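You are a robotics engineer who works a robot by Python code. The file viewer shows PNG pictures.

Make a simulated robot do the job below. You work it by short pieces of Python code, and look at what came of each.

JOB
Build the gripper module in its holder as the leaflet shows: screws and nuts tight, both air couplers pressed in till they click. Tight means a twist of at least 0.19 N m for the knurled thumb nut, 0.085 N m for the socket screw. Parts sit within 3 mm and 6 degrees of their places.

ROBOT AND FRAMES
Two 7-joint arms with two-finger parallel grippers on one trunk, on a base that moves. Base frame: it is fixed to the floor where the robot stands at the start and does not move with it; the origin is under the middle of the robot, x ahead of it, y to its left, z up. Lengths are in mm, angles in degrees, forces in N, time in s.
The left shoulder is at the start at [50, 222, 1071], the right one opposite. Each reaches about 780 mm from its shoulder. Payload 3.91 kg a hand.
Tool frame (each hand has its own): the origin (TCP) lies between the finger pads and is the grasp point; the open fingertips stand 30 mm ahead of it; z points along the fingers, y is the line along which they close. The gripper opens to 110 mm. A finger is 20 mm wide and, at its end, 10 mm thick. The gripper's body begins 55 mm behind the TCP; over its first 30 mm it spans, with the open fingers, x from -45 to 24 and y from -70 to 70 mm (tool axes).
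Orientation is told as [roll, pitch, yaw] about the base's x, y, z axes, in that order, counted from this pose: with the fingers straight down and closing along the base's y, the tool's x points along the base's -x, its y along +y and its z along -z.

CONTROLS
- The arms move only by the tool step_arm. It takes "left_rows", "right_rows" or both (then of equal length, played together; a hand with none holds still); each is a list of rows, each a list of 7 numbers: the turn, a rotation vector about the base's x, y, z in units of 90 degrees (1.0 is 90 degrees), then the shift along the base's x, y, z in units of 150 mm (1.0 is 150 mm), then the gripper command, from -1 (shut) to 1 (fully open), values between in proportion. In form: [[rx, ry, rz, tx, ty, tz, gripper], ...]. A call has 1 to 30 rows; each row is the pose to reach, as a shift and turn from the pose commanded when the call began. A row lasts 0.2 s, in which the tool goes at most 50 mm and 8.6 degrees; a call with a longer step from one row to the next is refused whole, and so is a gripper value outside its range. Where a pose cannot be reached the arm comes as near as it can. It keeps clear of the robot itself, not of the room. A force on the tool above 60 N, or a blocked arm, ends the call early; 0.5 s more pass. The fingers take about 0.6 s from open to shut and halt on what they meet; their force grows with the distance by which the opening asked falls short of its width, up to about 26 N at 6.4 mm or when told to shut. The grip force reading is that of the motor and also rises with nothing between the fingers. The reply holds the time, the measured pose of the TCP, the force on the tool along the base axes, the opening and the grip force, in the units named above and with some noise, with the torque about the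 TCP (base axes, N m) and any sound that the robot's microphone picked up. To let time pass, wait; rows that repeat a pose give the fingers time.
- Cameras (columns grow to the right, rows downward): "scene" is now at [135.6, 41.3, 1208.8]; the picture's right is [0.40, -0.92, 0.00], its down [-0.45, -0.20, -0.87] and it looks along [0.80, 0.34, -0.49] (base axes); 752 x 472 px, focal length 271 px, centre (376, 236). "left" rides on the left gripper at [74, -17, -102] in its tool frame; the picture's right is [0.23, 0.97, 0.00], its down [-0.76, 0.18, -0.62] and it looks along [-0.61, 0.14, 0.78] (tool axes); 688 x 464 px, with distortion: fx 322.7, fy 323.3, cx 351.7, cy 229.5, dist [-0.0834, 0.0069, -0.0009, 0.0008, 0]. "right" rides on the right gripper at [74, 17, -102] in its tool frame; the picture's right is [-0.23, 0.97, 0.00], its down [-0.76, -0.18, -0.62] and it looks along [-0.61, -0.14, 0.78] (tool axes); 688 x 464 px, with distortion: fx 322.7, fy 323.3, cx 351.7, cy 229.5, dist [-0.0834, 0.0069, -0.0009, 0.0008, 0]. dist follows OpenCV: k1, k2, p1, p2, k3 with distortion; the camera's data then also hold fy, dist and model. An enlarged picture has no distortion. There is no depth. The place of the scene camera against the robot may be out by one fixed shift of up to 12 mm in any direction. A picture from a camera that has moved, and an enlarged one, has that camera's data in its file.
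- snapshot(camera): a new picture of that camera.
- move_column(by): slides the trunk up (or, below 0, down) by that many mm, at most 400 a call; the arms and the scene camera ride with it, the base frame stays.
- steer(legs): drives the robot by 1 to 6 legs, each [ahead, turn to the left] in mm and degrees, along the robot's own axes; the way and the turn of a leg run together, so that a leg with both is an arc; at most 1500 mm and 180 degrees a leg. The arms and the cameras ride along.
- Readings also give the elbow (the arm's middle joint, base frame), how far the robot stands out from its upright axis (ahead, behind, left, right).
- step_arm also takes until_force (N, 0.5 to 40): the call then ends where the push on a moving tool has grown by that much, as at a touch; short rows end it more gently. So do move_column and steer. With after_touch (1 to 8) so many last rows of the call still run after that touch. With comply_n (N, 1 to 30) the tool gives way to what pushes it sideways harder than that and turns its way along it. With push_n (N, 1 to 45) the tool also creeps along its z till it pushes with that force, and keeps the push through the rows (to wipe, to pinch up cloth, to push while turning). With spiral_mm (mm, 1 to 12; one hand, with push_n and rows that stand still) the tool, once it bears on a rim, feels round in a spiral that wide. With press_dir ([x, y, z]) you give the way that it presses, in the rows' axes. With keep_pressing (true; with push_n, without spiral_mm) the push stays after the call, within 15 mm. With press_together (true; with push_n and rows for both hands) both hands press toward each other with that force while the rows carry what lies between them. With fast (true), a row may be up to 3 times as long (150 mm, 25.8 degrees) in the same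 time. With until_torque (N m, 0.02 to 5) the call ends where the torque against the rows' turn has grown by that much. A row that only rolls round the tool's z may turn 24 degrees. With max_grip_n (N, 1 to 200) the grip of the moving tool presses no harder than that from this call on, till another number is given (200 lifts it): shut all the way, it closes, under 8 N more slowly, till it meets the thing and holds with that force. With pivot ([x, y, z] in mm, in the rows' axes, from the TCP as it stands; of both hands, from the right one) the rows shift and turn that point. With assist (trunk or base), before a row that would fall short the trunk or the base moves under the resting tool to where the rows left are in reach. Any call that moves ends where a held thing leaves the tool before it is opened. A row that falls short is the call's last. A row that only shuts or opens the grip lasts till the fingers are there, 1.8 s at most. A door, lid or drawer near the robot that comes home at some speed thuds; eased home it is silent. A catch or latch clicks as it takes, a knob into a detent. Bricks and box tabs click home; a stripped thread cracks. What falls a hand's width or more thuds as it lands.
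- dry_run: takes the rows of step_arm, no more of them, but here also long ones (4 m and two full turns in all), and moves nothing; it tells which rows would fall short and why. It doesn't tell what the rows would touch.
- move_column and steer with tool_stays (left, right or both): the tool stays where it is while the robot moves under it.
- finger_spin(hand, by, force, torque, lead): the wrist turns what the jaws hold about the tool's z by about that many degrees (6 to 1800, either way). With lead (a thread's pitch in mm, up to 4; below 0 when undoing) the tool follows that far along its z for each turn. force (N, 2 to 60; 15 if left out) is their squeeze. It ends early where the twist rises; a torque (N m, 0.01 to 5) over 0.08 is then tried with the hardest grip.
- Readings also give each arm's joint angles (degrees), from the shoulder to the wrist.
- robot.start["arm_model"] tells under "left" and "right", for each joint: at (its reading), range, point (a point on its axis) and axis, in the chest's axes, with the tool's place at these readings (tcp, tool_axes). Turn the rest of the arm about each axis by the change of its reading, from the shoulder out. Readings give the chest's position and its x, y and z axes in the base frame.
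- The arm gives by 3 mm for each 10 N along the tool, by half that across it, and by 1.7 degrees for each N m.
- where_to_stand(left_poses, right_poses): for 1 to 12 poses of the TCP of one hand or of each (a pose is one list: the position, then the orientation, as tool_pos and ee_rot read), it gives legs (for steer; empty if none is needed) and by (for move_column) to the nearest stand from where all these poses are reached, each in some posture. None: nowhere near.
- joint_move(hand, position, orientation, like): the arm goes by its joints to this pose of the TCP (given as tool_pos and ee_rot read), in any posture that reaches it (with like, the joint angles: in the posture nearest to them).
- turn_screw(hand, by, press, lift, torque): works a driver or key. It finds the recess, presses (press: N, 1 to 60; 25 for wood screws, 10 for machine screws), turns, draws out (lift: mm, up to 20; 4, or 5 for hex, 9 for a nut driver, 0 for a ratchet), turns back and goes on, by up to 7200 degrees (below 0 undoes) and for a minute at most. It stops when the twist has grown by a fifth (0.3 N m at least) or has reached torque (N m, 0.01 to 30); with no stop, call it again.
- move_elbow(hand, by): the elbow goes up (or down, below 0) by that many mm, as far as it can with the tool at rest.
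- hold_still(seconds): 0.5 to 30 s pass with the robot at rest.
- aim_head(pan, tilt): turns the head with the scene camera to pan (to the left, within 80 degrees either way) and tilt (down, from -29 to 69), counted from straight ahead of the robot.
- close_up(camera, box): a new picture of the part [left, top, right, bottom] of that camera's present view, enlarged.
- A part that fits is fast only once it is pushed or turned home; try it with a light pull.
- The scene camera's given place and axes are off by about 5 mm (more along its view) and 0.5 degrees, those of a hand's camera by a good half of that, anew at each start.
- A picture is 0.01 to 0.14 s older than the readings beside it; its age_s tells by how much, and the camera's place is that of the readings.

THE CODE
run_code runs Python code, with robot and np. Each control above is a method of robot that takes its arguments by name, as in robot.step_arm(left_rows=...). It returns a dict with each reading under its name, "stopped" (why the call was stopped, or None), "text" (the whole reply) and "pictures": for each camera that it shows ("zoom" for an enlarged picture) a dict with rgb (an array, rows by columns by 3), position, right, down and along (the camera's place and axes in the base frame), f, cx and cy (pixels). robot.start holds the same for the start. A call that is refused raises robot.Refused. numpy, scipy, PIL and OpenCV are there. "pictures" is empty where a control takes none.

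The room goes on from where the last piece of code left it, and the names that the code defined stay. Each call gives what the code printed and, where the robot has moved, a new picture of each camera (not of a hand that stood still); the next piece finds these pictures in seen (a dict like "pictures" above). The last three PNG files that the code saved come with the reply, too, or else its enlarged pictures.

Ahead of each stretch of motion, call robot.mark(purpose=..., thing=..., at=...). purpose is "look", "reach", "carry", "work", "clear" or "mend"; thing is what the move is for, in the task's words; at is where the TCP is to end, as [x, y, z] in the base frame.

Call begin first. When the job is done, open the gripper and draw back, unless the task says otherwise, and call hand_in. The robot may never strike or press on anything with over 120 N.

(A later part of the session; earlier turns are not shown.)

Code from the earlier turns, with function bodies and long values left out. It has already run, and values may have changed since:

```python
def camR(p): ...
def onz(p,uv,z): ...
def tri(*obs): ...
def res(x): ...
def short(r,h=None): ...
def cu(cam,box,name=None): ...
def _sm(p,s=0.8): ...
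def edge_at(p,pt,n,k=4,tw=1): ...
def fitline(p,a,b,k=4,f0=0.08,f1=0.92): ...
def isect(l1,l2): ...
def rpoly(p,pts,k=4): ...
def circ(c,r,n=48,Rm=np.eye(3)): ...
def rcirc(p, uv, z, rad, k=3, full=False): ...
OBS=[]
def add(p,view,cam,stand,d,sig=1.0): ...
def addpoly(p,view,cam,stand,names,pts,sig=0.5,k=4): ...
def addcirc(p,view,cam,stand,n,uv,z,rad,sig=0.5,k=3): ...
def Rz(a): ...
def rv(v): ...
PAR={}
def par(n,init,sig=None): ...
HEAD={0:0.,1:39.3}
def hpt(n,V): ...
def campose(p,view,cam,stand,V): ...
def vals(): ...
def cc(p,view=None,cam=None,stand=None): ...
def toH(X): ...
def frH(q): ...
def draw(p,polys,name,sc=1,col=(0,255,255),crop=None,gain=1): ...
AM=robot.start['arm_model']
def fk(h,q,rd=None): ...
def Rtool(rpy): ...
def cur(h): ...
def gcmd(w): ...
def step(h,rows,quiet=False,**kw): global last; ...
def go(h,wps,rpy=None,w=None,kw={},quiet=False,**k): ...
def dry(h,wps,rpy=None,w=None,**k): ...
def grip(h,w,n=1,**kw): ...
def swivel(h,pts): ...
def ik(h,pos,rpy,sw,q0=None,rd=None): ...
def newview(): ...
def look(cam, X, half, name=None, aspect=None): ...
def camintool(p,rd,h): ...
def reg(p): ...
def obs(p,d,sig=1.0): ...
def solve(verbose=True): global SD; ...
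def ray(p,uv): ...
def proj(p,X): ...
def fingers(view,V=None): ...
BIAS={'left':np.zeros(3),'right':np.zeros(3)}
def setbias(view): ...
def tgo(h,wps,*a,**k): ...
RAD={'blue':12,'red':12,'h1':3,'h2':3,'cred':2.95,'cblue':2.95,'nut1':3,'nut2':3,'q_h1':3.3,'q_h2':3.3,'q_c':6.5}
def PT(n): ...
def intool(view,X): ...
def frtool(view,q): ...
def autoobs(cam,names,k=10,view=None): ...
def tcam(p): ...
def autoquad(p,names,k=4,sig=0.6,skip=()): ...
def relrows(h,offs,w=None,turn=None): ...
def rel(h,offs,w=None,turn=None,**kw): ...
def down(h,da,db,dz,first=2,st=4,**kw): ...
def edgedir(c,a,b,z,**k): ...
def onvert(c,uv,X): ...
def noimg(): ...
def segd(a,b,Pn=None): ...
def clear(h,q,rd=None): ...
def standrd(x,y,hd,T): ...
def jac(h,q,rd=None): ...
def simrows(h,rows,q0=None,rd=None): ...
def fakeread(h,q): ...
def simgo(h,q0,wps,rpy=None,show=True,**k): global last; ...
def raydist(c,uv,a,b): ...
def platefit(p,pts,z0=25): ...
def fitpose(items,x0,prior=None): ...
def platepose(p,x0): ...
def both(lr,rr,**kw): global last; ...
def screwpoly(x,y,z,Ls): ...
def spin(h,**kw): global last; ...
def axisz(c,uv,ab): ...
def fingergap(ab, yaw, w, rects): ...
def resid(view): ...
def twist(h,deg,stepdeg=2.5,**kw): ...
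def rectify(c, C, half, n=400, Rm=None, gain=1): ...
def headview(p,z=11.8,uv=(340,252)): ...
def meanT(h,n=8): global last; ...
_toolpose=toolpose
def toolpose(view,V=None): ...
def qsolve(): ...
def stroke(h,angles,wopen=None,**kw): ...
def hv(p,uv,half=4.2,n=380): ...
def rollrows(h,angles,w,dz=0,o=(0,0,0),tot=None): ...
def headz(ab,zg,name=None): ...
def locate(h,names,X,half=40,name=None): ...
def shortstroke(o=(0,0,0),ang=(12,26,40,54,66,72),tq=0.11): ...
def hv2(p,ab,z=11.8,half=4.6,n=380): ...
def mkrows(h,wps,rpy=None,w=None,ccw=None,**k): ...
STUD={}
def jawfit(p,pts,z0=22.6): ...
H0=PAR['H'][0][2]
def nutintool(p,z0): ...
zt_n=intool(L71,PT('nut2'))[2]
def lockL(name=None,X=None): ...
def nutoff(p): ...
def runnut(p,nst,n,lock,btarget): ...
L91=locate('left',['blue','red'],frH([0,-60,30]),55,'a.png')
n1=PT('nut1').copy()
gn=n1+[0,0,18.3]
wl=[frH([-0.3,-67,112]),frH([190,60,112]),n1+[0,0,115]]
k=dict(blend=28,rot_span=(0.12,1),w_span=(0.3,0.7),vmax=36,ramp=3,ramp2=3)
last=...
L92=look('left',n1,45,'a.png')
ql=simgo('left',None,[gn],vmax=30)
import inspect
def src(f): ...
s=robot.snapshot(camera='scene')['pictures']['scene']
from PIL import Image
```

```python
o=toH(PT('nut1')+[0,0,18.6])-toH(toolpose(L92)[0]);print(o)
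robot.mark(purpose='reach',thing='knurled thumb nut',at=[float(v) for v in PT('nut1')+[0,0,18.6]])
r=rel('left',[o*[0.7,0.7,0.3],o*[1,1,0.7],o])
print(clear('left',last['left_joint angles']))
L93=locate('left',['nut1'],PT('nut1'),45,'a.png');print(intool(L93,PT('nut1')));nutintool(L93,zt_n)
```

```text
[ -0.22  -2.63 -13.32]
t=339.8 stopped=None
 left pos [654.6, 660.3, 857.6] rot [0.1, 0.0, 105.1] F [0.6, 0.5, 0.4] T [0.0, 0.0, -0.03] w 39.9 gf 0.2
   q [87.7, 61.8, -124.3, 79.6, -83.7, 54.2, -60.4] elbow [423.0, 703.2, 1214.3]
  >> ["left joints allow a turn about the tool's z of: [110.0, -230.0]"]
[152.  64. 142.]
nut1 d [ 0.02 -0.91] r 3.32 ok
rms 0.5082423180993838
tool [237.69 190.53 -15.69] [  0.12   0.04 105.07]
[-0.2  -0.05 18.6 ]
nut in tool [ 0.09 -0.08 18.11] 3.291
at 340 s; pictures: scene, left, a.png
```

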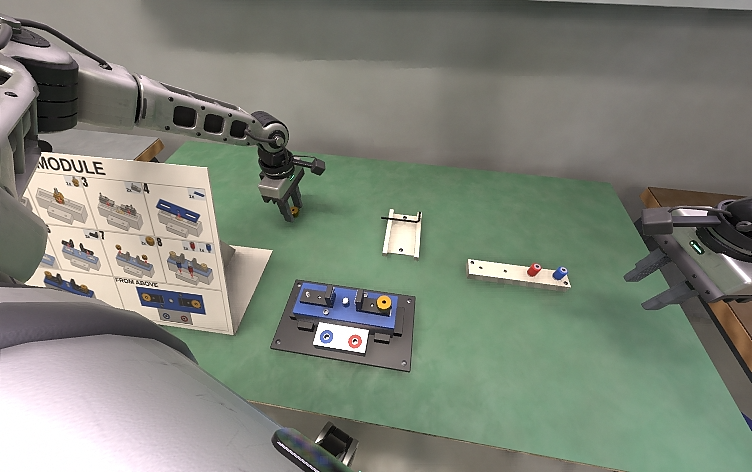

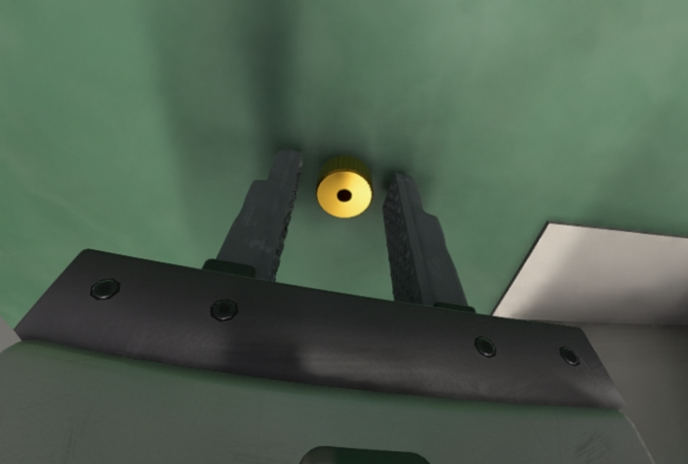

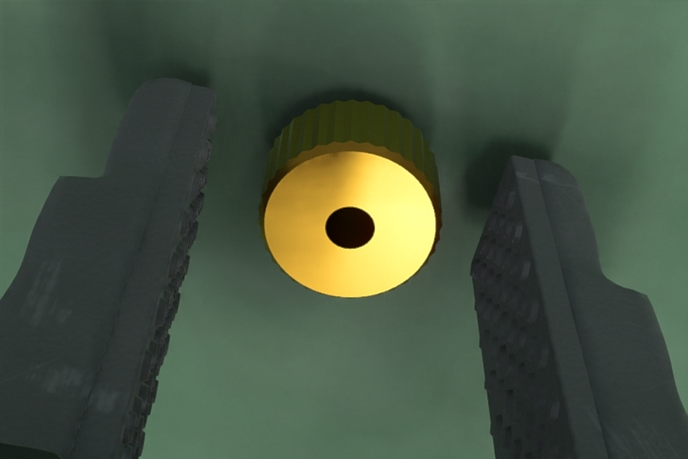

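```python
r=grip('left',0)
L94=locate('left',[],PT('nut1'),45,'a.png');nutintool(L94,18.6)
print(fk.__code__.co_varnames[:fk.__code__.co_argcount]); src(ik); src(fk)
wps=[frH([237.7,190.5,90]),frH([190,60,125]),frH([50,-5,120])]
for ccw in (60,90):
    print(ccw);qs=simgo('left',None,wps,ccw=ccw,vmax=32,ramp=6,blend=50,rot_span=(0.3,1.0))
```

```text
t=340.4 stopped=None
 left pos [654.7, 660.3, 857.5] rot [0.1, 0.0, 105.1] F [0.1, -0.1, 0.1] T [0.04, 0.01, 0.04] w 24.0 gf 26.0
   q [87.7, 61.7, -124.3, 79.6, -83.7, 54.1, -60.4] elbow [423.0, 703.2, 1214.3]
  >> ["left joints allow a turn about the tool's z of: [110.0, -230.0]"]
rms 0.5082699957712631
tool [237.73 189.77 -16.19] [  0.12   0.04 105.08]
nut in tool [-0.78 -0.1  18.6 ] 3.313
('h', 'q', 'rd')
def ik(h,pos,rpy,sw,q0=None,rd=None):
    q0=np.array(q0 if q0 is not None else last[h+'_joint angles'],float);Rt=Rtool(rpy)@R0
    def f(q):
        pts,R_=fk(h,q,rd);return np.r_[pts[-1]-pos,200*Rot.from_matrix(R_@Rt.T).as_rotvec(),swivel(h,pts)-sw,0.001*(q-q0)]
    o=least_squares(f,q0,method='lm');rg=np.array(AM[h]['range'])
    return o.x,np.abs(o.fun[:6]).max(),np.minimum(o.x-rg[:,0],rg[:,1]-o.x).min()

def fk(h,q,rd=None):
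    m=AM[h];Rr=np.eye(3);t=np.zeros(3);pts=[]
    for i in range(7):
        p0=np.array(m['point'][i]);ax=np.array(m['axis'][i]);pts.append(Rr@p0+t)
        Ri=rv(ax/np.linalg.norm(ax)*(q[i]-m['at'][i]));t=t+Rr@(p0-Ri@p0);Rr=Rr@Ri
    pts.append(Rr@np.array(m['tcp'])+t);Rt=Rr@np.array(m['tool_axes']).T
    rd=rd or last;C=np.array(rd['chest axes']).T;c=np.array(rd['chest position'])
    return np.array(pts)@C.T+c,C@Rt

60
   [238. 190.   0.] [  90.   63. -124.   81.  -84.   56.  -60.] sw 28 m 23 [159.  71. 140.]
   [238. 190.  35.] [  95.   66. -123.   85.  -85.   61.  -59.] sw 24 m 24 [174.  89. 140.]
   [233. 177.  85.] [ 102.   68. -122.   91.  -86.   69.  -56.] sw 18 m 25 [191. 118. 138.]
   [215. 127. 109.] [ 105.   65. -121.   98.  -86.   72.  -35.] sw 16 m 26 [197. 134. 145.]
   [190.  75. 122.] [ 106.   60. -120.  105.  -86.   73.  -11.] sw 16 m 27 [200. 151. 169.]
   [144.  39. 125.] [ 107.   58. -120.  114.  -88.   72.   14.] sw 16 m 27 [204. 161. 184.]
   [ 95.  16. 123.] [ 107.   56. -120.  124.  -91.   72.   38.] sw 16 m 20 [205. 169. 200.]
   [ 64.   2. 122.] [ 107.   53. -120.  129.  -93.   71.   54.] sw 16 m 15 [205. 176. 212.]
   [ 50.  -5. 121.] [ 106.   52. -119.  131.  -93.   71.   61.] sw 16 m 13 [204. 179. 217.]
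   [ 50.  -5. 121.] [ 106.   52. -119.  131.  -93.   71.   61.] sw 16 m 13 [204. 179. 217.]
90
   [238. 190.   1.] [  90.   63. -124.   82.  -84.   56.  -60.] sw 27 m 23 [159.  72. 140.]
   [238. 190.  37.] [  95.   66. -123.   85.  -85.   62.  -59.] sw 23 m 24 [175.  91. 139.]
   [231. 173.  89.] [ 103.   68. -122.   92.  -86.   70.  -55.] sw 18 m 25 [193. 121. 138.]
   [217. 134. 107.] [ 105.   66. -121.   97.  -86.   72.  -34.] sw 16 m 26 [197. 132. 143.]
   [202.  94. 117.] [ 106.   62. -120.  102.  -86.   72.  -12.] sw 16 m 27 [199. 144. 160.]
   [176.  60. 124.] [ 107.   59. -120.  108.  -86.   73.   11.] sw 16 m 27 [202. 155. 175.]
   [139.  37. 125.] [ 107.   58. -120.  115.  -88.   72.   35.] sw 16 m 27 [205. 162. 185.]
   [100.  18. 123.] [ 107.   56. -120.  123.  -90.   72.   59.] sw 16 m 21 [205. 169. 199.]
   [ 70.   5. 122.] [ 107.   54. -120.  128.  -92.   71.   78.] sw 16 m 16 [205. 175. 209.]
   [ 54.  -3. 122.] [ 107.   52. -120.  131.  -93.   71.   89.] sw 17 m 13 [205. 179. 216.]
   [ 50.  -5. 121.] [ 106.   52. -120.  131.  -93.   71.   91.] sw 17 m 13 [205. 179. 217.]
at 340 s; pictures: scene, left, a.png
```

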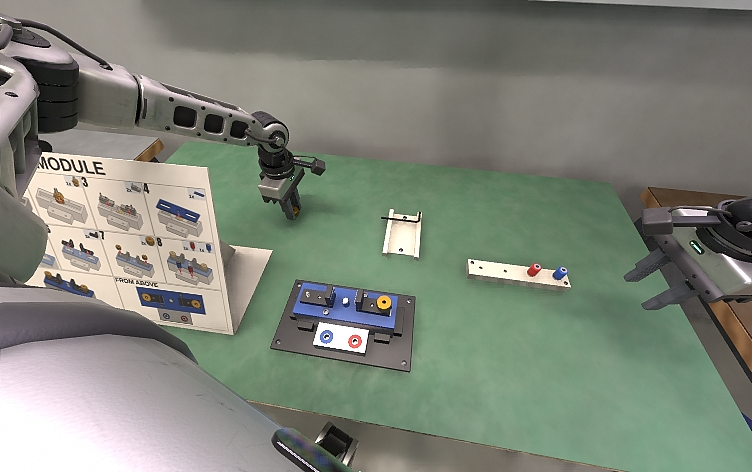

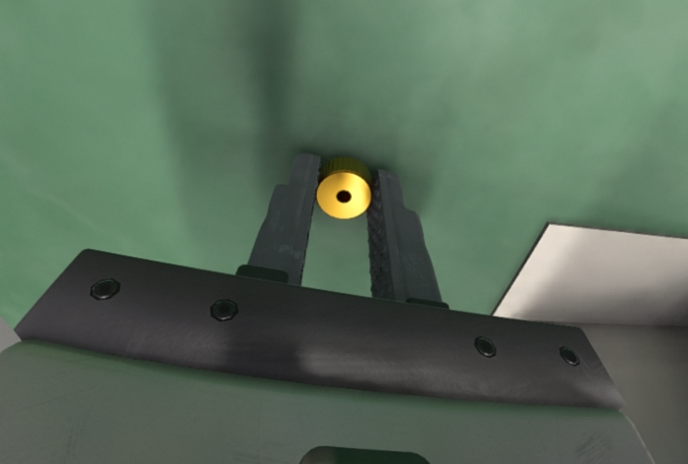

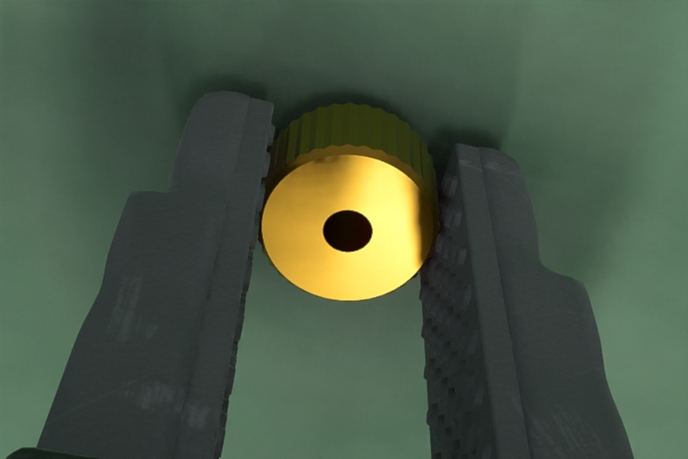

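```python
def fakestand(dth,dx=0,dy=0):
    d=dict(last);c=np.array(last['chest position']);b=np.array([*last['robot x, y, heading'][:2],0]);R=Rz(dth)
    d['chest position']=list(R@(c-b)+b+[dx,dy,0]);d['chest axes']=(np.array(last['chest axes'])@R.T).tolist();return d
print(AM['left']['range'],AM['right']['range'])
for dth in (8,12,16,19):
    rd=fakestand(dth);print('turn',dth)
    for sw in (15,25):
        q,e,m=ik('left',frH([0.5,66.3,58]),[0,0,200+dth],sw,[100,50,-120,135,-93,65,110],rd);print('  L',sw,q.round(0),round(e,1),round(m),clear('left',q,rd))
    for nm,X in (('blue',frH([-51.9,25,30])),('red',frH([-51.9,-25,30])),('cblue',PT('cblue')+[0,0,10])):
        for sw in (15,30,45):
            q,e,m=ik('right',X,[0,0,-70],sw,[80,30,-87,120,-97,60,-70],rd);print('  R',nm,sw,q.round(0),round(e,1),round(m))
print(swivel('right',fk('right',last['right_joint angles'])[0]))
```

```text
[[-66.0, 170.0], [-23.0, 147.0], [-147.0, 147.0], [2.0, 144.0], [-164.0, 164.0], [-115.0, 115.0], [-172.0, 172.0]] [[-66.0, 170.0], [-23.0, 147.0], [-147.0, 147.0], [2.0, 144.0], [-164.0, 164.0], [-115.0, 115.0], [-172.0, 172.0]]
turn 8
  L 15 [  94.   56. -122.  135. -110.   68.  101.] 0.0 9 [184. 141. 142.]
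  L 25 [ 105.   50. -136.  135. -109.   60.  105.] 0.0 9 [212. 151. 142.]
  R blue 15 [  87.  -20. -115.   91.  -94.   67.   12.] 0.0 3
  R blue 30 [  97.  -25. -122.   91.  -83.   56.   12.] 0.0 -2
  R blue 45 [ 107.  -31. -128.   91.  -71.   45.    9.] 0.0 -8
  R red 15 [  88.  -11. -115.  101.  -98.   66.   14.] 0.0 12
  R red 30 [  98.  -16. -123.  101.  -89.   54.   15.] 0.0 7
  R red 45 [ 108.  -23. -129.  101.  -78.   43.   13.] 0.0 0
  R cblue 15 [  81.   37. -108.   75.  -91.   66.  -61.] 0.0 39
  R cblue 30 [  91.   33. -126.   75.  -79.   56.  -62.] 0.0 21
  R cblue 45 [  99.   27. -142.   75.  -65.   47.  -66.] 0.0 5
turn 12
  L 15 [  93.   50. -121.  132. -108.   68.  103.] 0.0 12 [190. 144. 142.]
  L 25 [ 104.   45. -133.  132. -106.   59.  106.] 0.0 12 [217. 153. 142.]
  R blue 15 [  87.  -16. -115.   94.  -95.   66.   16.] 0.0 7
  R blue 30 [  97.  -22. -122.   94.  -85.   55.   16.] 0.0 1
  R blue 45 [ 107.  -28. -128.   94.  -73.   44.   13.] 0.0 -5
  R red 15 [  88.   -7. -116.  104.  -99.   66.   17.] 0.0 16
  R red 30 [  98.  -13. -123.  104.  -90.   54.   19.] 0.0 10
  R red 45 [ 108.  -20. -130.  104.  -81.   42.   17.] 0.0 3
  R cblue 15 [  81.   44. -108.   80.  -93.   65.  -59.] 0.0 39
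  R cblue 30 [  92.   40. -127.   80.  -81.   55.  -59.] 0.0 20
  R cblue 45 [ 101.   33. -144.   80.  -67.   46.  -63.] 0.0 3
turn 16
  L 15 [  93.   45. -119.  129. -106.   68.  105.] 0.0 15 [196. 147. 142.]
  L 25 [ 103.   40. -130.  129. -103.   59.  108.] 0.0 15 [223. 156. 142.]
  R blue 15 [  87.  -13. -115.   97.  -96.   66.   19.] 0.0 10
  R blue 30 [  97.  -18. -122.   97.  -86.   55.   19.] 0.0 5
  R blue 45 [ 107.  -25. -129.   97.  -75.   44.   17.] 0.0 -2
  R red 15 [  88.   -4. -116.  107. -100.   66.   21.] 0.0 19
  R red 30 [  98.  -10. -124.  107.  -92.   54.   22.] 0.0 13
  R red 45 [ 108.  -17. -131.  107.  -83.   42.   22.] 0.0 6
  R cblue 15 [  80.   51. -107.   85.  -94.   65.  -57.] 0.0 40
  R cblue 30 [  94.   46. -128.   85.  -83.   55.  -57.] 0.0 19
  R cblue 45 [ 103.   39. -146.   85.  -70.   45.  -60.] 0.0 1
turn 19
  L 15 [  93.   41. -118.  127. -105.   68.  106.] 0.0 17 [202. 150. 142.]
  L 25 [ 102.   36. -129.  127. -102.   59.  108.] 0.0 17 [227. 158. 142.]
  R blue 15 [  87.  -10. -115.   99.  -97.   66.   22.] 0.0 13
  R blue 30 [  98.  -16. -123.   99.  -88.   55.   22.] 0.0 7
  R blue 45 [ 107.  -22. -130.   99.  -77.   43.   20.] 0.0 1
  R red 15 [  88.   -1. -116.  109. -101.   66.   24.] 0.0 22
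  R red 30 [  99.   -7. -125.  109.  -94.   54.   25.] 0.0 16
  R red 45 [ 108.  -15. -132.  109.  -85.   41.   25.] 0.0 8
  R cblue 15 [  80.   56. -107.   88.  -95.   65.  -56.] 0.0 40
  R cblue 30 [  95.   51. -130.   88.  -85.   54.  -56.] 0.0 17
  R cblue 45 [ 105.   43. -148.   88.  -72.   44.  -58.] 0.0 -1
-1.5102166062740432
at 340 s; pictures: none, as the robot has not moved
```

```python
DTH=15
b0=np.array([*last['robot x, y, heading'][:2],0]);S=frH([0.5,66.3,110]);E=Rz(-DTH)@(S-b0)+b0;print(toH(E))
wps=[frH([237.7,190,90]),frH([185,55,122]),E]
k=dict(ccw=100,vmax=32,ramp=6,blend=50,rot_span=(0.28,1.0))
qs=simgo('left',None,wps,**k);rows=mkrows('left',wps,**k);print(len(rows))
print(robot.dry_run(left_rows=rows)['text'])
if len(rows)<=30 and min(clear('left',q).min() for q in qs)>62:
    robot.mark(purpose='carry',thing='knurled thumb nut',at=[float(v) for v in frH([0.5,66.3,61])])
    r=step('left',rows)
    L95=locate('left',['hd1','hd2'],frH([0,30,30]),70,'a.png');nutintool(L95,18.1)
```

```text
[ 26.71 -19.79 110.  ]
   [238. 190.   1.] [  90.   63. -124.   82.  -84.   56.  -60.] sw 27 m 23 [159.  72. 140.]
   [238. 190.  39.] [  96.   66. -123.   85.  -85.   62.  -59.] sw 23 m 24 [175.  92. 140.]
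   [230. 170.  90.] [ 103.   68. -122.   92.  -86.   70.  -55.] sw 18 m 25 [193. 121. 137.]
   [215. 131. 106.] [ 105.   66. -121.   98.  -86.   72.  -32.] sw 16 m 26 [196. 131. 143.]
   [199.  91. 115.] [ 106.   62. -121.  102.  -86.   72.  -10.] sw 16 m 26 [198. 143. 160.]
   [173.  56. 120.] [ 106.   59. -120.  108.  -87.   72.   14.] sw 17 m 27 [201. 154. 177.]
   [136.  32. 120.] [ 107.   57. -120.  116.  -89.   71.   38.] sw 17 m 27 [203. 160. 189.]
   [ 97.  13. 117.] [ 106.   55. -121.  123.  -91.   71.   63.] sw 17 m 21 [203. 166. 203.]
   [ 60.  -4. 114.] [ 105.   52. -120.  129.  -94.   70.   86.] sw 17 m 15 [201. 173. 217.]
   [ 37. -15. 112.] [ 104.   49. -119.  132.  -96.   70.  102.] sw 17 m 12 [200. 178. 226.]
   [ 27. -19. 111.] [ 104.   48. -119.  134.  -96.   70.  108.] sw 17 m 10 [199. 179. 231.]
   [ 27. -19. 111.] [ 104.   48. -119.  134.  -96.   70.  108.] sw 17 m 10 [199. 179. 231.]
22
every row is in reach
t=345.3 stopped=None
 left pos [531.1, 390.3, 984.4] rot [-0.1, 0.2, -155.1] F [0.4, 0.5, -0.8] T [0.03, -0.02, -0.03] w 24.0 gf 26.2
   q [103.6, 47.5, -118.8, 133.5, -96.5, 70.3, 108.2] elbow [483.1, 655.1, 1271.8]
  >> ["left joints allow a turn about the tool's z of: [280.0, -60.0]"]
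hd1 d [-1.55  2.88] r 3.25 REJECTED
hd2 d [-1.36  0.96] r 3.29 ok
rms 0.5088621911729471
tool [ 28.41 -19.9  110.6 ] [  -0.09    0.19 -155.08]
nut in tool [-0.42 -0.13 18.1 ] 3.347
at 345 s; pictures: scene, left, a.png
```

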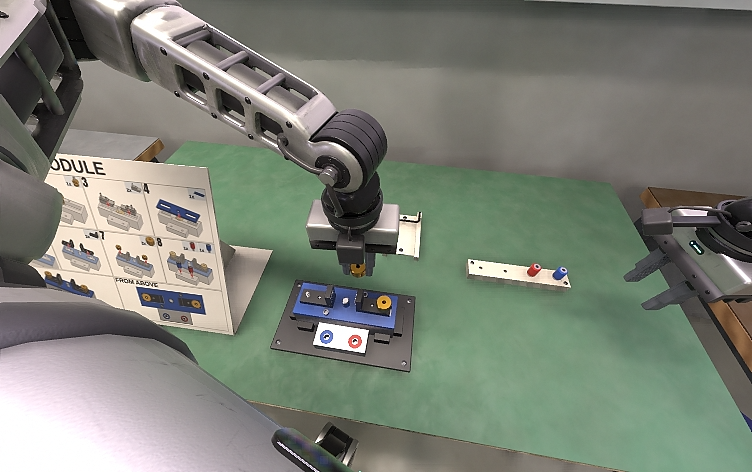

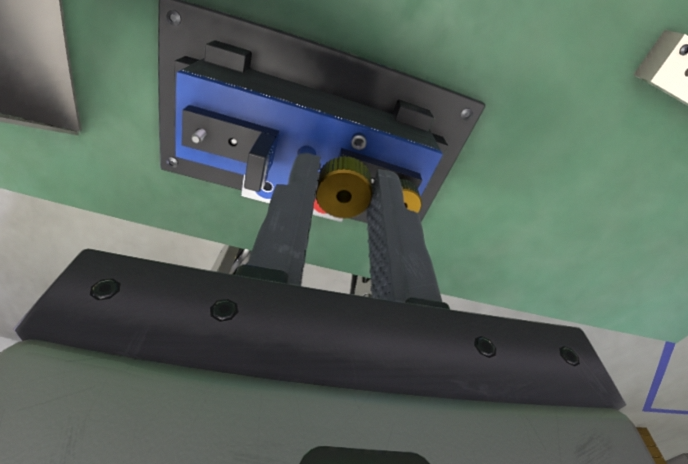

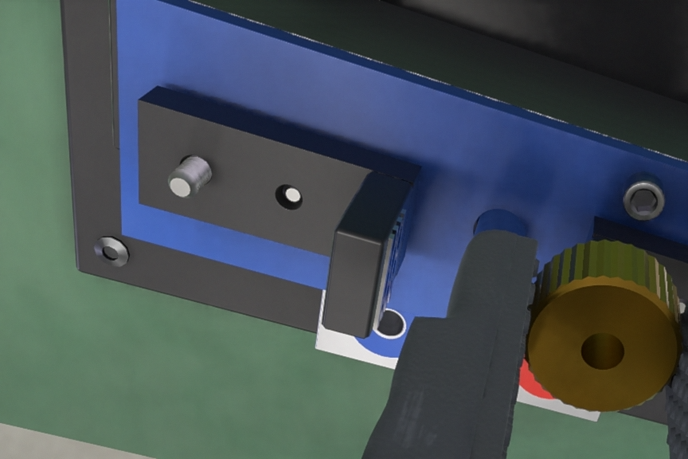

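```python
print(clear('left',last['left_joint angles'],fakestand(DTH)))
print([k for k in PAR if k.startswith('st')],{k:PAR[k] for k in PAR if k.startswith('st')})
robot.mark(purpose='carry',thing='knurled thumb nut',at=[float(v) for v in frH([0.5,66.3,110])])
r=robot.steer(legs=[[0,DTH]]);last=r;print(r['text'])
STAND=3;HEAD[3]=r['robot x, y, heading'][2]
```

```text
[232. 180. 147.]
['st0', 'st2'] {'st0': [array([ 0.33,  0.22, -0.04]), array([0., 0., 0.]), array([3. , 3. , 0.3])], 'st2': [array([-0.46,  0.28,  0.02]), array([0., 0., 0.]), array([3. , 3. , 0.3])]}
t: 346.8
left_tool_pos: [477.6, 462.3, 983.7]
left_ee_rot: [-0.1, 0.2, -139.8]
left_force: [-0.2, 0.1, -1.4]
left_ft_torque: [-0.05, -0.02, 0.02]
left_gripper_width: 24.0
left_grasp_force: 25.7
left_joint angles: [103.5, 47.4, -118.8, 133.4, -96.5, 70.4, 108.7]
left_elbow: [360.6, 706.2, 1271.8]
right_tool_pos: [753.2, 129.8, 982.2]
right_ee_rot: [0.0, 0.1, -45.0]
right_force: [-0.5, -0.3, 1.4]
right_ft_torque: [0.03, 0.03, -0.01]
right_gripper_width: 35.3
right_grasp_force: 0.1
right_joint angles: [80.1, 47.7, -87.4, 94.3, -97.0, 85.7, -71.8]
right_elbow: [600.8, -119.9, 1196.6]
trunk travel left (down, up): [-475.0, 8.0]
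robot x, y, heading: [231.7, 220.2, 16.5]
stands out: [534.0, 293.0, 499.0, 492.0]
chest position: [231.0, 219.2, 1233.8]
chest axes: [[0.9588, 0.2841, -0.0001], [-0.2841, 0.9588, -0.0002], [0.0, 0.0002, 1.0]]
head pan, tilt: [28.1, 52.0]
at 347 s; pictures: scene, right, left
```

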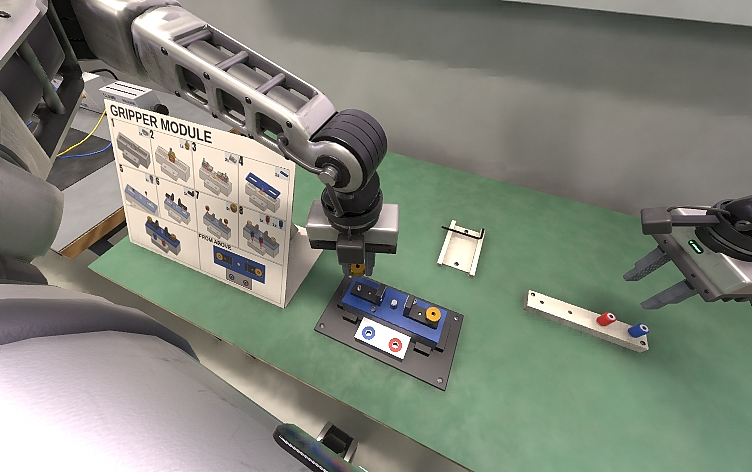

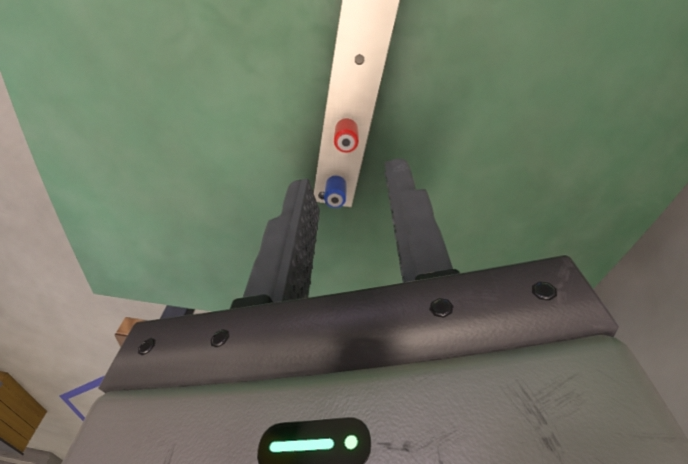

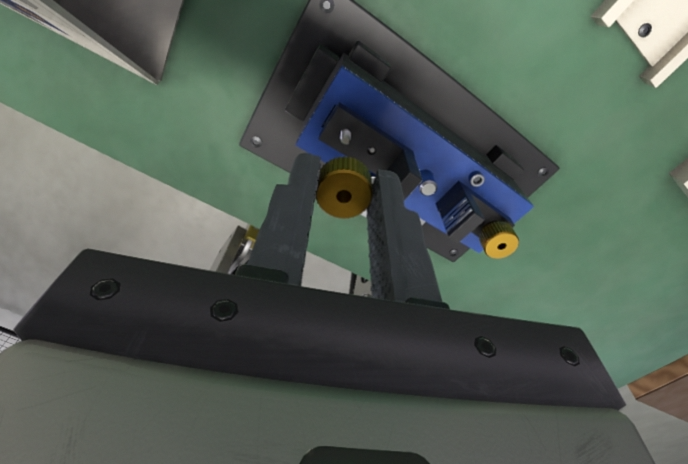

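```python
HEAD[3]=16.5
PAR['st3']=[np.array([-0.46,0.28,0.02]),np.zeros(3),np.array([3.,3.,0.3])]
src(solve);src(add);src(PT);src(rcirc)
print(RAD,STUD)
print(sorted(set(o[4] if not isinstance(o,dict) else o['name'] for o in OBS)) if True else '')
```

```text
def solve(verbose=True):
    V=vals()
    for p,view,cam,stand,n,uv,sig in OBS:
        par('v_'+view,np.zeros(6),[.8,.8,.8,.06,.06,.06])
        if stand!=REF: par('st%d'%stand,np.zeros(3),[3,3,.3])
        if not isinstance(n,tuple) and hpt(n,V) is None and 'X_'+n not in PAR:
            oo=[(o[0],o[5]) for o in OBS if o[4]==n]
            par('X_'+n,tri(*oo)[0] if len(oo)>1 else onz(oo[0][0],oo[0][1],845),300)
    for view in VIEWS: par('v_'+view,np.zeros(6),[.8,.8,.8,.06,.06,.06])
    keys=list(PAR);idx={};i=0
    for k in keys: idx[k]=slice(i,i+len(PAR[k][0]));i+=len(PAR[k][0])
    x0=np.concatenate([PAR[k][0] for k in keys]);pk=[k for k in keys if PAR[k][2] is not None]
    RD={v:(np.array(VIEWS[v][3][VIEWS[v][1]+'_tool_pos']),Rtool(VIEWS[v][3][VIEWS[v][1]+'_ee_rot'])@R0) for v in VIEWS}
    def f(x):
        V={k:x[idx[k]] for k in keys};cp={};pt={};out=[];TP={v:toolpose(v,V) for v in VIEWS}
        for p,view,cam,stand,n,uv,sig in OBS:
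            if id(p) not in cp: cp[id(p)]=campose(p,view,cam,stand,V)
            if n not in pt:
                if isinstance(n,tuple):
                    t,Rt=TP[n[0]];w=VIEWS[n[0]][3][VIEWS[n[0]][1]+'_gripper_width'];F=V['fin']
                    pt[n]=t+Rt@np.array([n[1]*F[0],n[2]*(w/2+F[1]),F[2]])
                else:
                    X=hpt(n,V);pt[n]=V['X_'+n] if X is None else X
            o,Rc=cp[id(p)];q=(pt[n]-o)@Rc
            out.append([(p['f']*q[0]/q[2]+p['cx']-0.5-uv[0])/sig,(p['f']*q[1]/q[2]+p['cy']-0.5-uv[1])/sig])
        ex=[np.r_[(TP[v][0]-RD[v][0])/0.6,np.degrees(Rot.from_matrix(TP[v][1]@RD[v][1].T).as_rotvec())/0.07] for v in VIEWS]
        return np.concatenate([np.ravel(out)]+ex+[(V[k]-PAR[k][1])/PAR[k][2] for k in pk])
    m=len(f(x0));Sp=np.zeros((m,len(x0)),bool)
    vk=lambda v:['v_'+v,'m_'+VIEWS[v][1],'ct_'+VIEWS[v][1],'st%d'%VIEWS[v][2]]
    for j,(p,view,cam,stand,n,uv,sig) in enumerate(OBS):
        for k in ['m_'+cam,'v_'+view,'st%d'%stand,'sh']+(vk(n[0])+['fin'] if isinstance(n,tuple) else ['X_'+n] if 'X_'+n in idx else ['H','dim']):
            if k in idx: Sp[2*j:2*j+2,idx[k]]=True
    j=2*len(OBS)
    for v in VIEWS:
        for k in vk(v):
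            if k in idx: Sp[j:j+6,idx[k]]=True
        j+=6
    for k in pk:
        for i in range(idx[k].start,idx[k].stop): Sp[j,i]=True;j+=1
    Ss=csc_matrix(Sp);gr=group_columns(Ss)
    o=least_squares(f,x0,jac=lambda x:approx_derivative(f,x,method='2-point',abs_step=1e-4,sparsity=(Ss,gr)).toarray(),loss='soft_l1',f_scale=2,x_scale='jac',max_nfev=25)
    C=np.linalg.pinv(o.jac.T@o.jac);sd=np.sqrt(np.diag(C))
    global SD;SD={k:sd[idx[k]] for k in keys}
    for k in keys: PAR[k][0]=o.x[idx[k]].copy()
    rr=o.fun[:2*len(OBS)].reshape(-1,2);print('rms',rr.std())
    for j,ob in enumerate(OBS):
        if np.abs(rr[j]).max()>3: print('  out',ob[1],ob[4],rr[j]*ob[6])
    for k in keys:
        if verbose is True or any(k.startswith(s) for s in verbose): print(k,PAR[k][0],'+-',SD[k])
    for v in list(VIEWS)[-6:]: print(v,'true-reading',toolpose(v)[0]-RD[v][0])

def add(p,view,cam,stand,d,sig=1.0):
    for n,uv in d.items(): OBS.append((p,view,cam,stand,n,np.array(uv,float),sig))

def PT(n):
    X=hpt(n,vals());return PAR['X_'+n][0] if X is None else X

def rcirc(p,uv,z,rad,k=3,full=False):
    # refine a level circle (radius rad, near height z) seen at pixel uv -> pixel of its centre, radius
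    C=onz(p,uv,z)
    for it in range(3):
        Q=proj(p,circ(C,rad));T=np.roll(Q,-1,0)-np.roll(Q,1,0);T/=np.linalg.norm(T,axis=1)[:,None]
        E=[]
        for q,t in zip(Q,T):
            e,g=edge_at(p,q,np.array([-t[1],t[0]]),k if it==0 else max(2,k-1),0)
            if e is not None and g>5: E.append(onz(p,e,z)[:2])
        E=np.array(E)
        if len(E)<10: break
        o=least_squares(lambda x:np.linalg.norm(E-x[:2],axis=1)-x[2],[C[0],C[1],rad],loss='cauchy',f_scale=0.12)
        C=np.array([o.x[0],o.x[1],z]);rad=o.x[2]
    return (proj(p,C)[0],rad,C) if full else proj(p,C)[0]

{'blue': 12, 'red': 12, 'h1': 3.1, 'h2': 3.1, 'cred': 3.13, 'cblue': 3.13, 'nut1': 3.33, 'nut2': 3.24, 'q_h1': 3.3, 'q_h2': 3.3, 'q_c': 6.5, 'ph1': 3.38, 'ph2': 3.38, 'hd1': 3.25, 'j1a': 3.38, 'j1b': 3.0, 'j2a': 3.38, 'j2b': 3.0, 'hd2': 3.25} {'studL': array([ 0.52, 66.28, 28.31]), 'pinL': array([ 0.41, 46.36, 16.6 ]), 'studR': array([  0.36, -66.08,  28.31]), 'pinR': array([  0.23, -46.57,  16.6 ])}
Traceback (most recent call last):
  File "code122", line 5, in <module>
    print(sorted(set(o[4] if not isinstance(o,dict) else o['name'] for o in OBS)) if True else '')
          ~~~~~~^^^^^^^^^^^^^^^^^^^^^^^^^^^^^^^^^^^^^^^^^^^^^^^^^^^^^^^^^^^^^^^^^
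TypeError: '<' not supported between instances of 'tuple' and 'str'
at 347 s; pictures: none, as the robot has not moved
```

```python
print(set(o[4] for o in OBS if not isinstance(o[4],tuple)))
L96=locate('left',['hd2'],frH([0,55,25]),45,'a.png');nutintool(L96,18.1)
def circH(cam,Xh,rad,half=22,name=None,k=10):
    X=frH(Xh);p=look(cam,X,half,name);c=cc(p);q,rr,C=rcirc(c,proj(c,X)[0],X[2],rad,k,full=True);q,rr,C=rcirc(c,q,X[2],rad,3,full=True);return toH(C),round(rr,2),p,q
for nm,Xh,rad in (('stud',STUD['studL'],3.0),('pin hole',[0.4,46.4,18.2],3.0),('nutR',[0.3,-66.3,38.2],3.3)):
    C,rr,p,q=circH('left',Xh,rad,name='b.png' if nm=='stud' else None);print(nm,C,rr,q)
for n in ('f1','f2','f3','f4','s1','s2','s3','s4'):
    try: print(n,toH(PT(n)))
    except Exception as e: pass
```

```text
{'sl_BR', 'scr2', 'sl_FL', 'q_fr', 'p_bl', 'sc_fr', 'w_tfr', 'w_bfr', 'c_fl', 'r_br', 'x_tfr', 'q_h1', 'x_bfl', 'sl_oFL', 'red', 'sL_a', 'j2a', 'w_tfl', 'h1', 'sl_BL', 'cblue', 'x_tfl', 's_bl', 'hd2', 'rs1', 'q_c', 'w_bfl', 'sl_oBR', 'p_fr', 'studR', 's_fl', 'h2', 'sl_FR', 'q_bl', 'q_br', 'pinR', 's_br', 'r_bl', 'sL_c', 'c_br', 'r_fr', 'q_fl', 'p_fl', 'ph1', 's_fr', 'slR_stud', 'rs2', 'blue', 'j1a', 'sL_b', 'sc_fl', 'cred', 'w_tbr', 'ph2', 'r_fl', 'nut2', 'c_bl', 'x_bfr', 'sc_br', 'scr1', 'p_br', 'slR_pin', 'hd1', 'slL_pin', 'q_h2', 'rodtop', 'c_fr', 'nut1', 'slL_stud', 'j2b', 'j1b', 'sc_bl'}
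hd2 d [-0.23  2.22] r 3.70 REJECTED
rms 0.5088408307846185
tool [  2.35  66.82 110.08] [  -0.22    0.2  -139.79]
nut in tool [-0.4  -0.16 18.1 ] 3.347
stud [ 1.09 66.98 28.31] 2.98 [341.52 224.32]
pin hole [-0.44 46.8  18.2 ] 2.66 [334.83 236.85]
nutR [ -0.62 -66.4   38.2 ] 3.32 [329.57 231.06]
at 347 s; pictures: a.png, b.png
```

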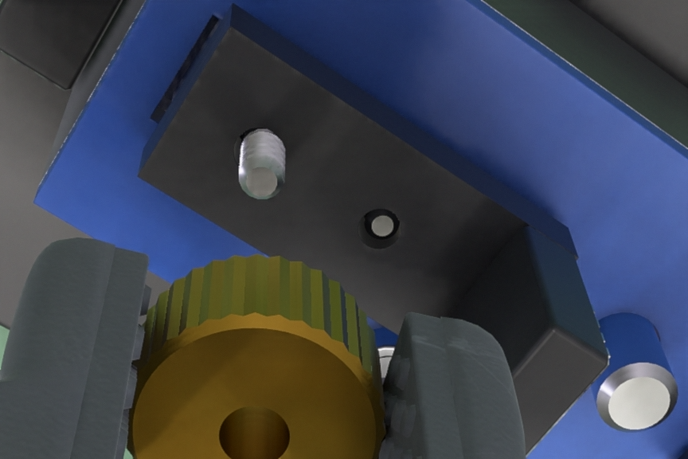

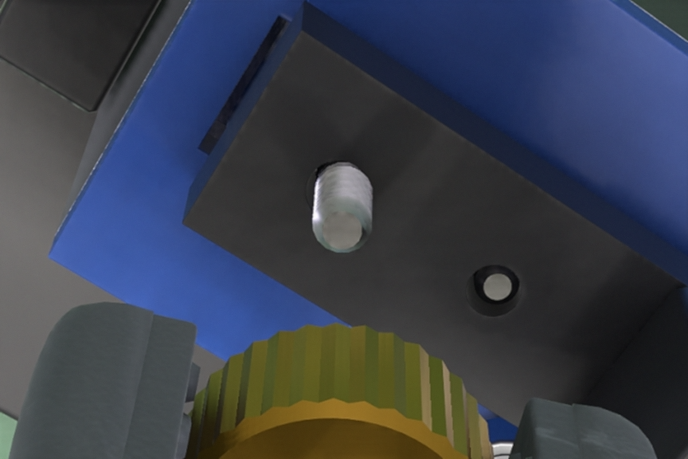

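```python
p=look('left',frH(STUD['studL']),22);c=cc(p)
for nm,uv,z,rad in (('stud',(343,229.5),28.31,2.0),('pin',(498,286.5),16.6,1.55)):
    q,rr,C=rcirc(c,uv,H0+z,rad,3,full=True);print(nm,toH(onz(c,uv,H0+z)),toH(C),rr)
for n in ('sc_fl','sc_fr','sc_bl','sc_br','rodtop','hd2','hd1'): print(n,toH(PT(n)))
ims=[]
for n in ('hd2','sc_fl','sc_bl','sc_br'):
    p=look('left',PT(n),20);c=cc(p);uv=proj(c,PT(n))[0];im=p['rgb'].copy();print(n,uv)
    import cv2
    cv2.drawMarker(im,(int(round(uv[0])),int(round(uv[1]))),(255,0,0),cv2.MARKER_CROSS,10,1);ims.append(cv2.resize(im,(688,460)))
Image.fromarray(np.vstack([np.hstack(ims[:2]),np.hstack(ims[2:])])).save('a.png')
```

```text
stud [ 0.71 66.56 28.3 ] [ 0.62 66.7  28.3 ] 2.022330483602172
pin [ 0.28 46.44 16.59] [ 0.23 46.52 16.59] 1.5444469001869185
sc_fl [-68.4  113.05 -44.56]
sc_fr [ -68.08 -113.16  -44.65]
sc_bl [ 48.19 113.43 -45.23]
sc_br [  48.33 -113.09  -44.92]
rodtop [ 217.83 -311.87    6.05]
hd2 [ 20.8  -30.26  11.44]
hd1 [-20.95  29.94  11.61]
hd2 [335.82 233.45]
sc_fl [351.3  235.46]
sc_bl [344.98  40.44]
sc_br [330.99 235.51]
at 347 s; pictures: a.png
```

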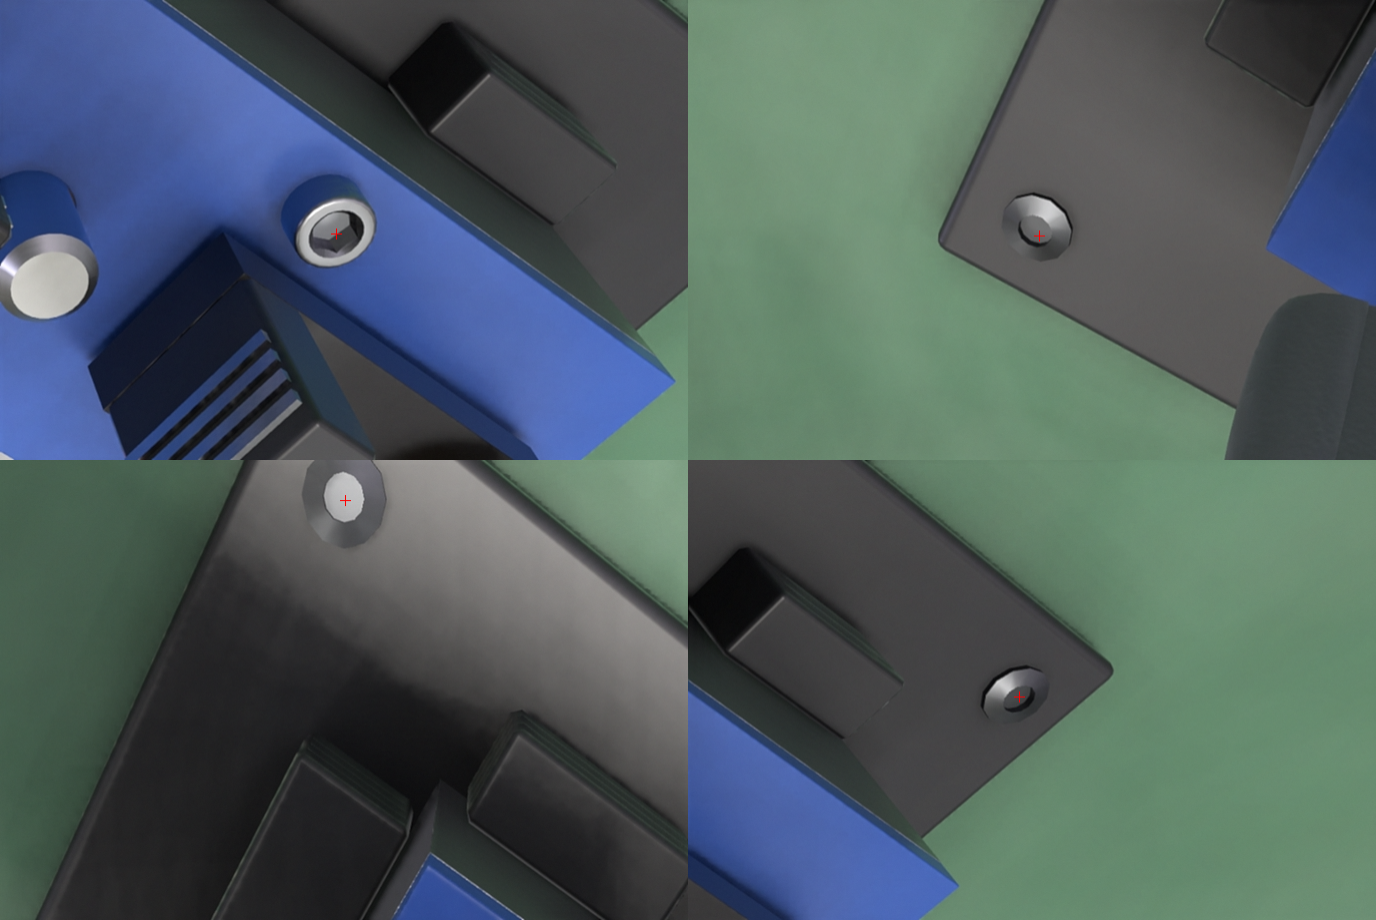

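```python
for n,uv in (('hd2',(335.5,232)),('sc_fl',(348.5,229.5)),('sc_bl',(344,36.5)),('sc_br',(330.5,237.5))):
    obs(look('left',PT(n),20),{n:uv},1.2)
qsolve();print(PAR['st3'][0],toH(toolpose(L96)[0]))
def measL(name=None):
    out={}
    for nm,Xh,rad in (('studL',STUD['studL'],2.0),('pinL',STUD['pinL'],1.55)):
        C,rr,p,q=circH('left',Xh,rad,k=6,name=name);print(nm,C,rr);out[nm]=C
    return out
m=measL()
Cn=nutintool(L96,zt_n);nb=toH(frtool(L96,[Cn[0],Cn[1],zt_n+20]));print('nut bottom',nb)
tgt=np.array([(m['studL'][0]+0.5)/2,(m['studL'][1]+66.3)/2,37.0]);o=tgt-nb;print(o)
if np.abs(o[:2]).max()<4:
    r=rel('left',[o*f for f in (0.12,0.38,0.68,0.9,1.0)])
    L97=locate('left',['hd2'],frH([0,55,25]),45,'a.png');Cn=nutintool(L97,zt_n);print('nut bottom',toH(frtool(L97,[Cn[0],Cn[1],zt_n+20])))
```

```text
rms 0.5097002282645907
[-0.85 -1.89 -0.07] [  2.11  66.46 109.94]
studL [ 0.1  66.4  28.31] 2.2
pinL [-0.02 46.22 16.6 ] 1.55
nut in tool [-0.41 -0.15 18.11] 3.347
nut bottom [ 1.75 66.65 71.83]
[ -1.45  -0.3  -34.83]
t=348.1 stopped=None
 left pos [477.2, 461.8, 948.4] rot [-0.1, 0.2, -139.8] F [0.6, -0.3, 0.1] T [0.04, -0.05, 0.01] w 24.0 gf 26.4
   q [98.2, 46.2, -121.3, 131.6, -103.3, 67.7, 110.4] elbow [366.8, 700.8, 1254.0]
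  >> ["left joints allow a turn about the tool's z of: [280.0, -60.0]"]
hd2 d [ 0.56 -1.1 ] r 3.42 ok
rms 0.5087739097106709
tool [ 0.07 66.38 74.98] [  -0.18    0.16 -139.82]
nut in tool [-0.41 -0.16 18.11] 3.329
nut bottom [-0.3  66.54 36.87]
at 348 s; pictures: scene, left, a.png
```

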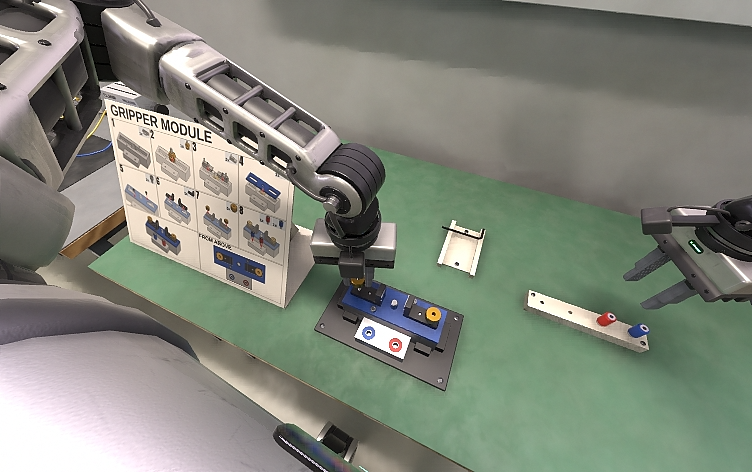

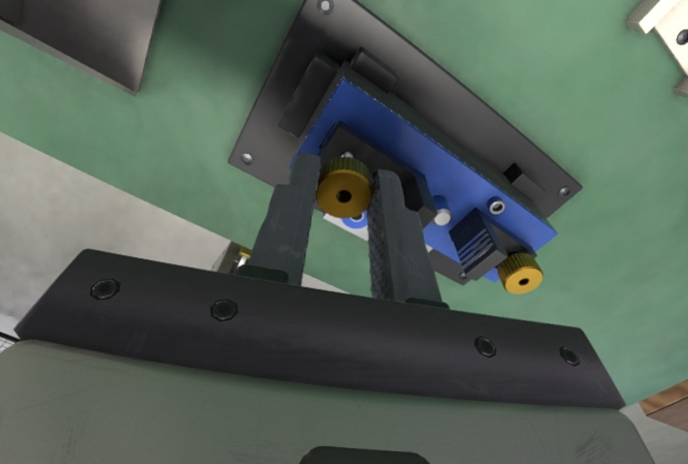

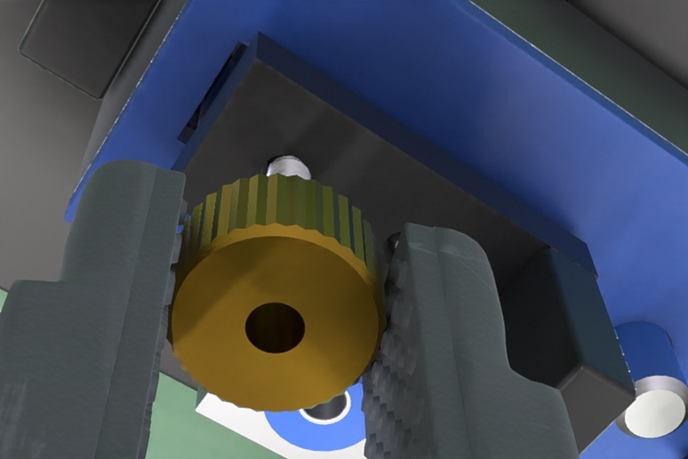

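```python
def montage(cam,items,half=20,name='a.png'):
    ims=[];ps=[]
    for X,rad in items:
        p=look(cam,X,half);c=cc(p);uv=proj(c,X)[0];im=np.ascontiguousarray(p['rgb'].copy());print(uv);ps.append(p)
        cv2.drawMarker(im,(int(round(uv[0])),int(round(uv[1]))),(255,0,0),cv2.MARKER_CROSS,8,1)
        if rad:
            for q in proj(c,circ(X,rad))[::2]: cv2.circle(im,(int(round(q[0])),int(round(q[1]))),1,(255,0,0),-1)
        canvas=np.zeros((470,690,3),np.uint8);canvas[:im.shape[0],:im.shape[1]]=im[:470,:690];ims.append(canvas)
    while len(ims)%2: ims.append(np.zeros_like(ims[0]))
    Image.fromarray(np.vstack([np.hstack(ims[i:i+2]) for i in range(0,len(ims),2)])).save(name);return ps
ps=montage('left',[(frH([0.3,66.3,18.2]),3.0),(PT('hd2'),3.25),(PT('sc_fl'),2.2),(PT('sc_bl'),2.2)],half=15)
```

```text
[353.17 237.42]
[341.06 235.67]
[358.1  239.61]
[352.55  30.66]
at 348 s; pictures: a.png
```

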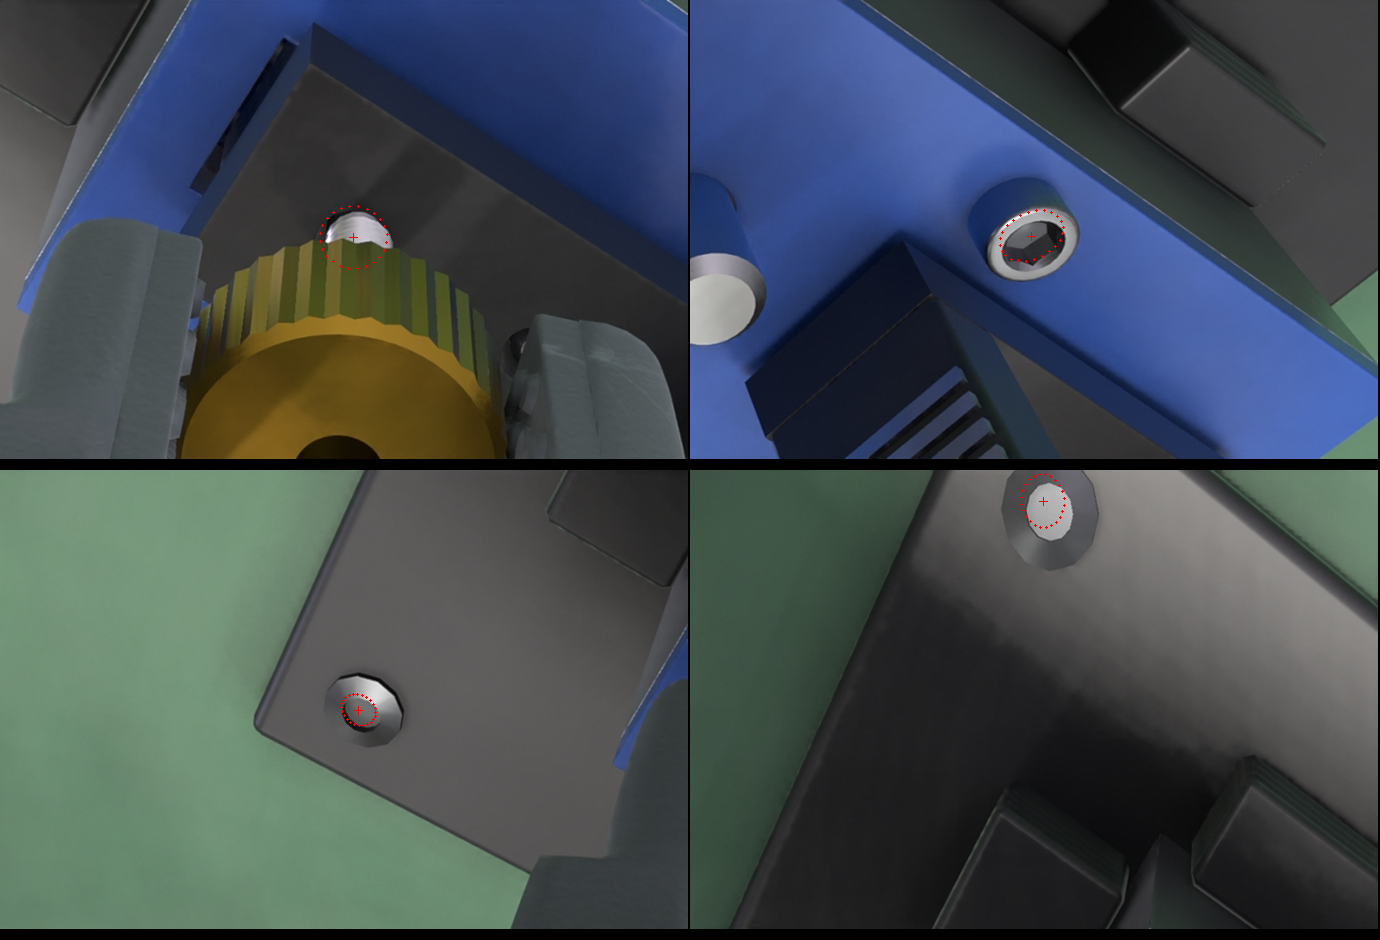

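```python
OBS[:]=[o for o in OBS if o[1]!=L97['view']]
obs(ps[1],{'hd2':(343,243)},1.0);obs(ps[2],{'sc_fl':(361,242.5)},1.2);obs(ps[3],{'sc_bl':(360,42)},1.2)
qsolve();print(toH(toolpose(L97)[0]),'nut bottom',toH(frtool(L97,[Cn[0],Cn[1],zt_n+20])))
ps=montage('left',[(frH([0.3,66.3,18.2]),3.0),(PT('hd2'),3.25),(frH([-0.3,-66.4,38.2]),3.3),(frH([0,0,20]),4)],half=15)
for nm,Xh,rad in (('nutR',[-0.3,-66.4,38.2],3.3),):
    C,rr,p,q=circH('left',Xh,rad);print(nm,C,rr,q)
```

```text
rms 0.5124778334563379
[ 0.48 67.09 74.91] nut bottom [ 0.1  67.26 36.8 ]
[355.79 241.94]
[342.13 239.85]
[339.29 230.03]
[347.39 238.6 ]
nutR [ -0.85 -66.69  38.2 ] 3.32 [336.89 233.82]
at 348 s; pictures: a.png
```

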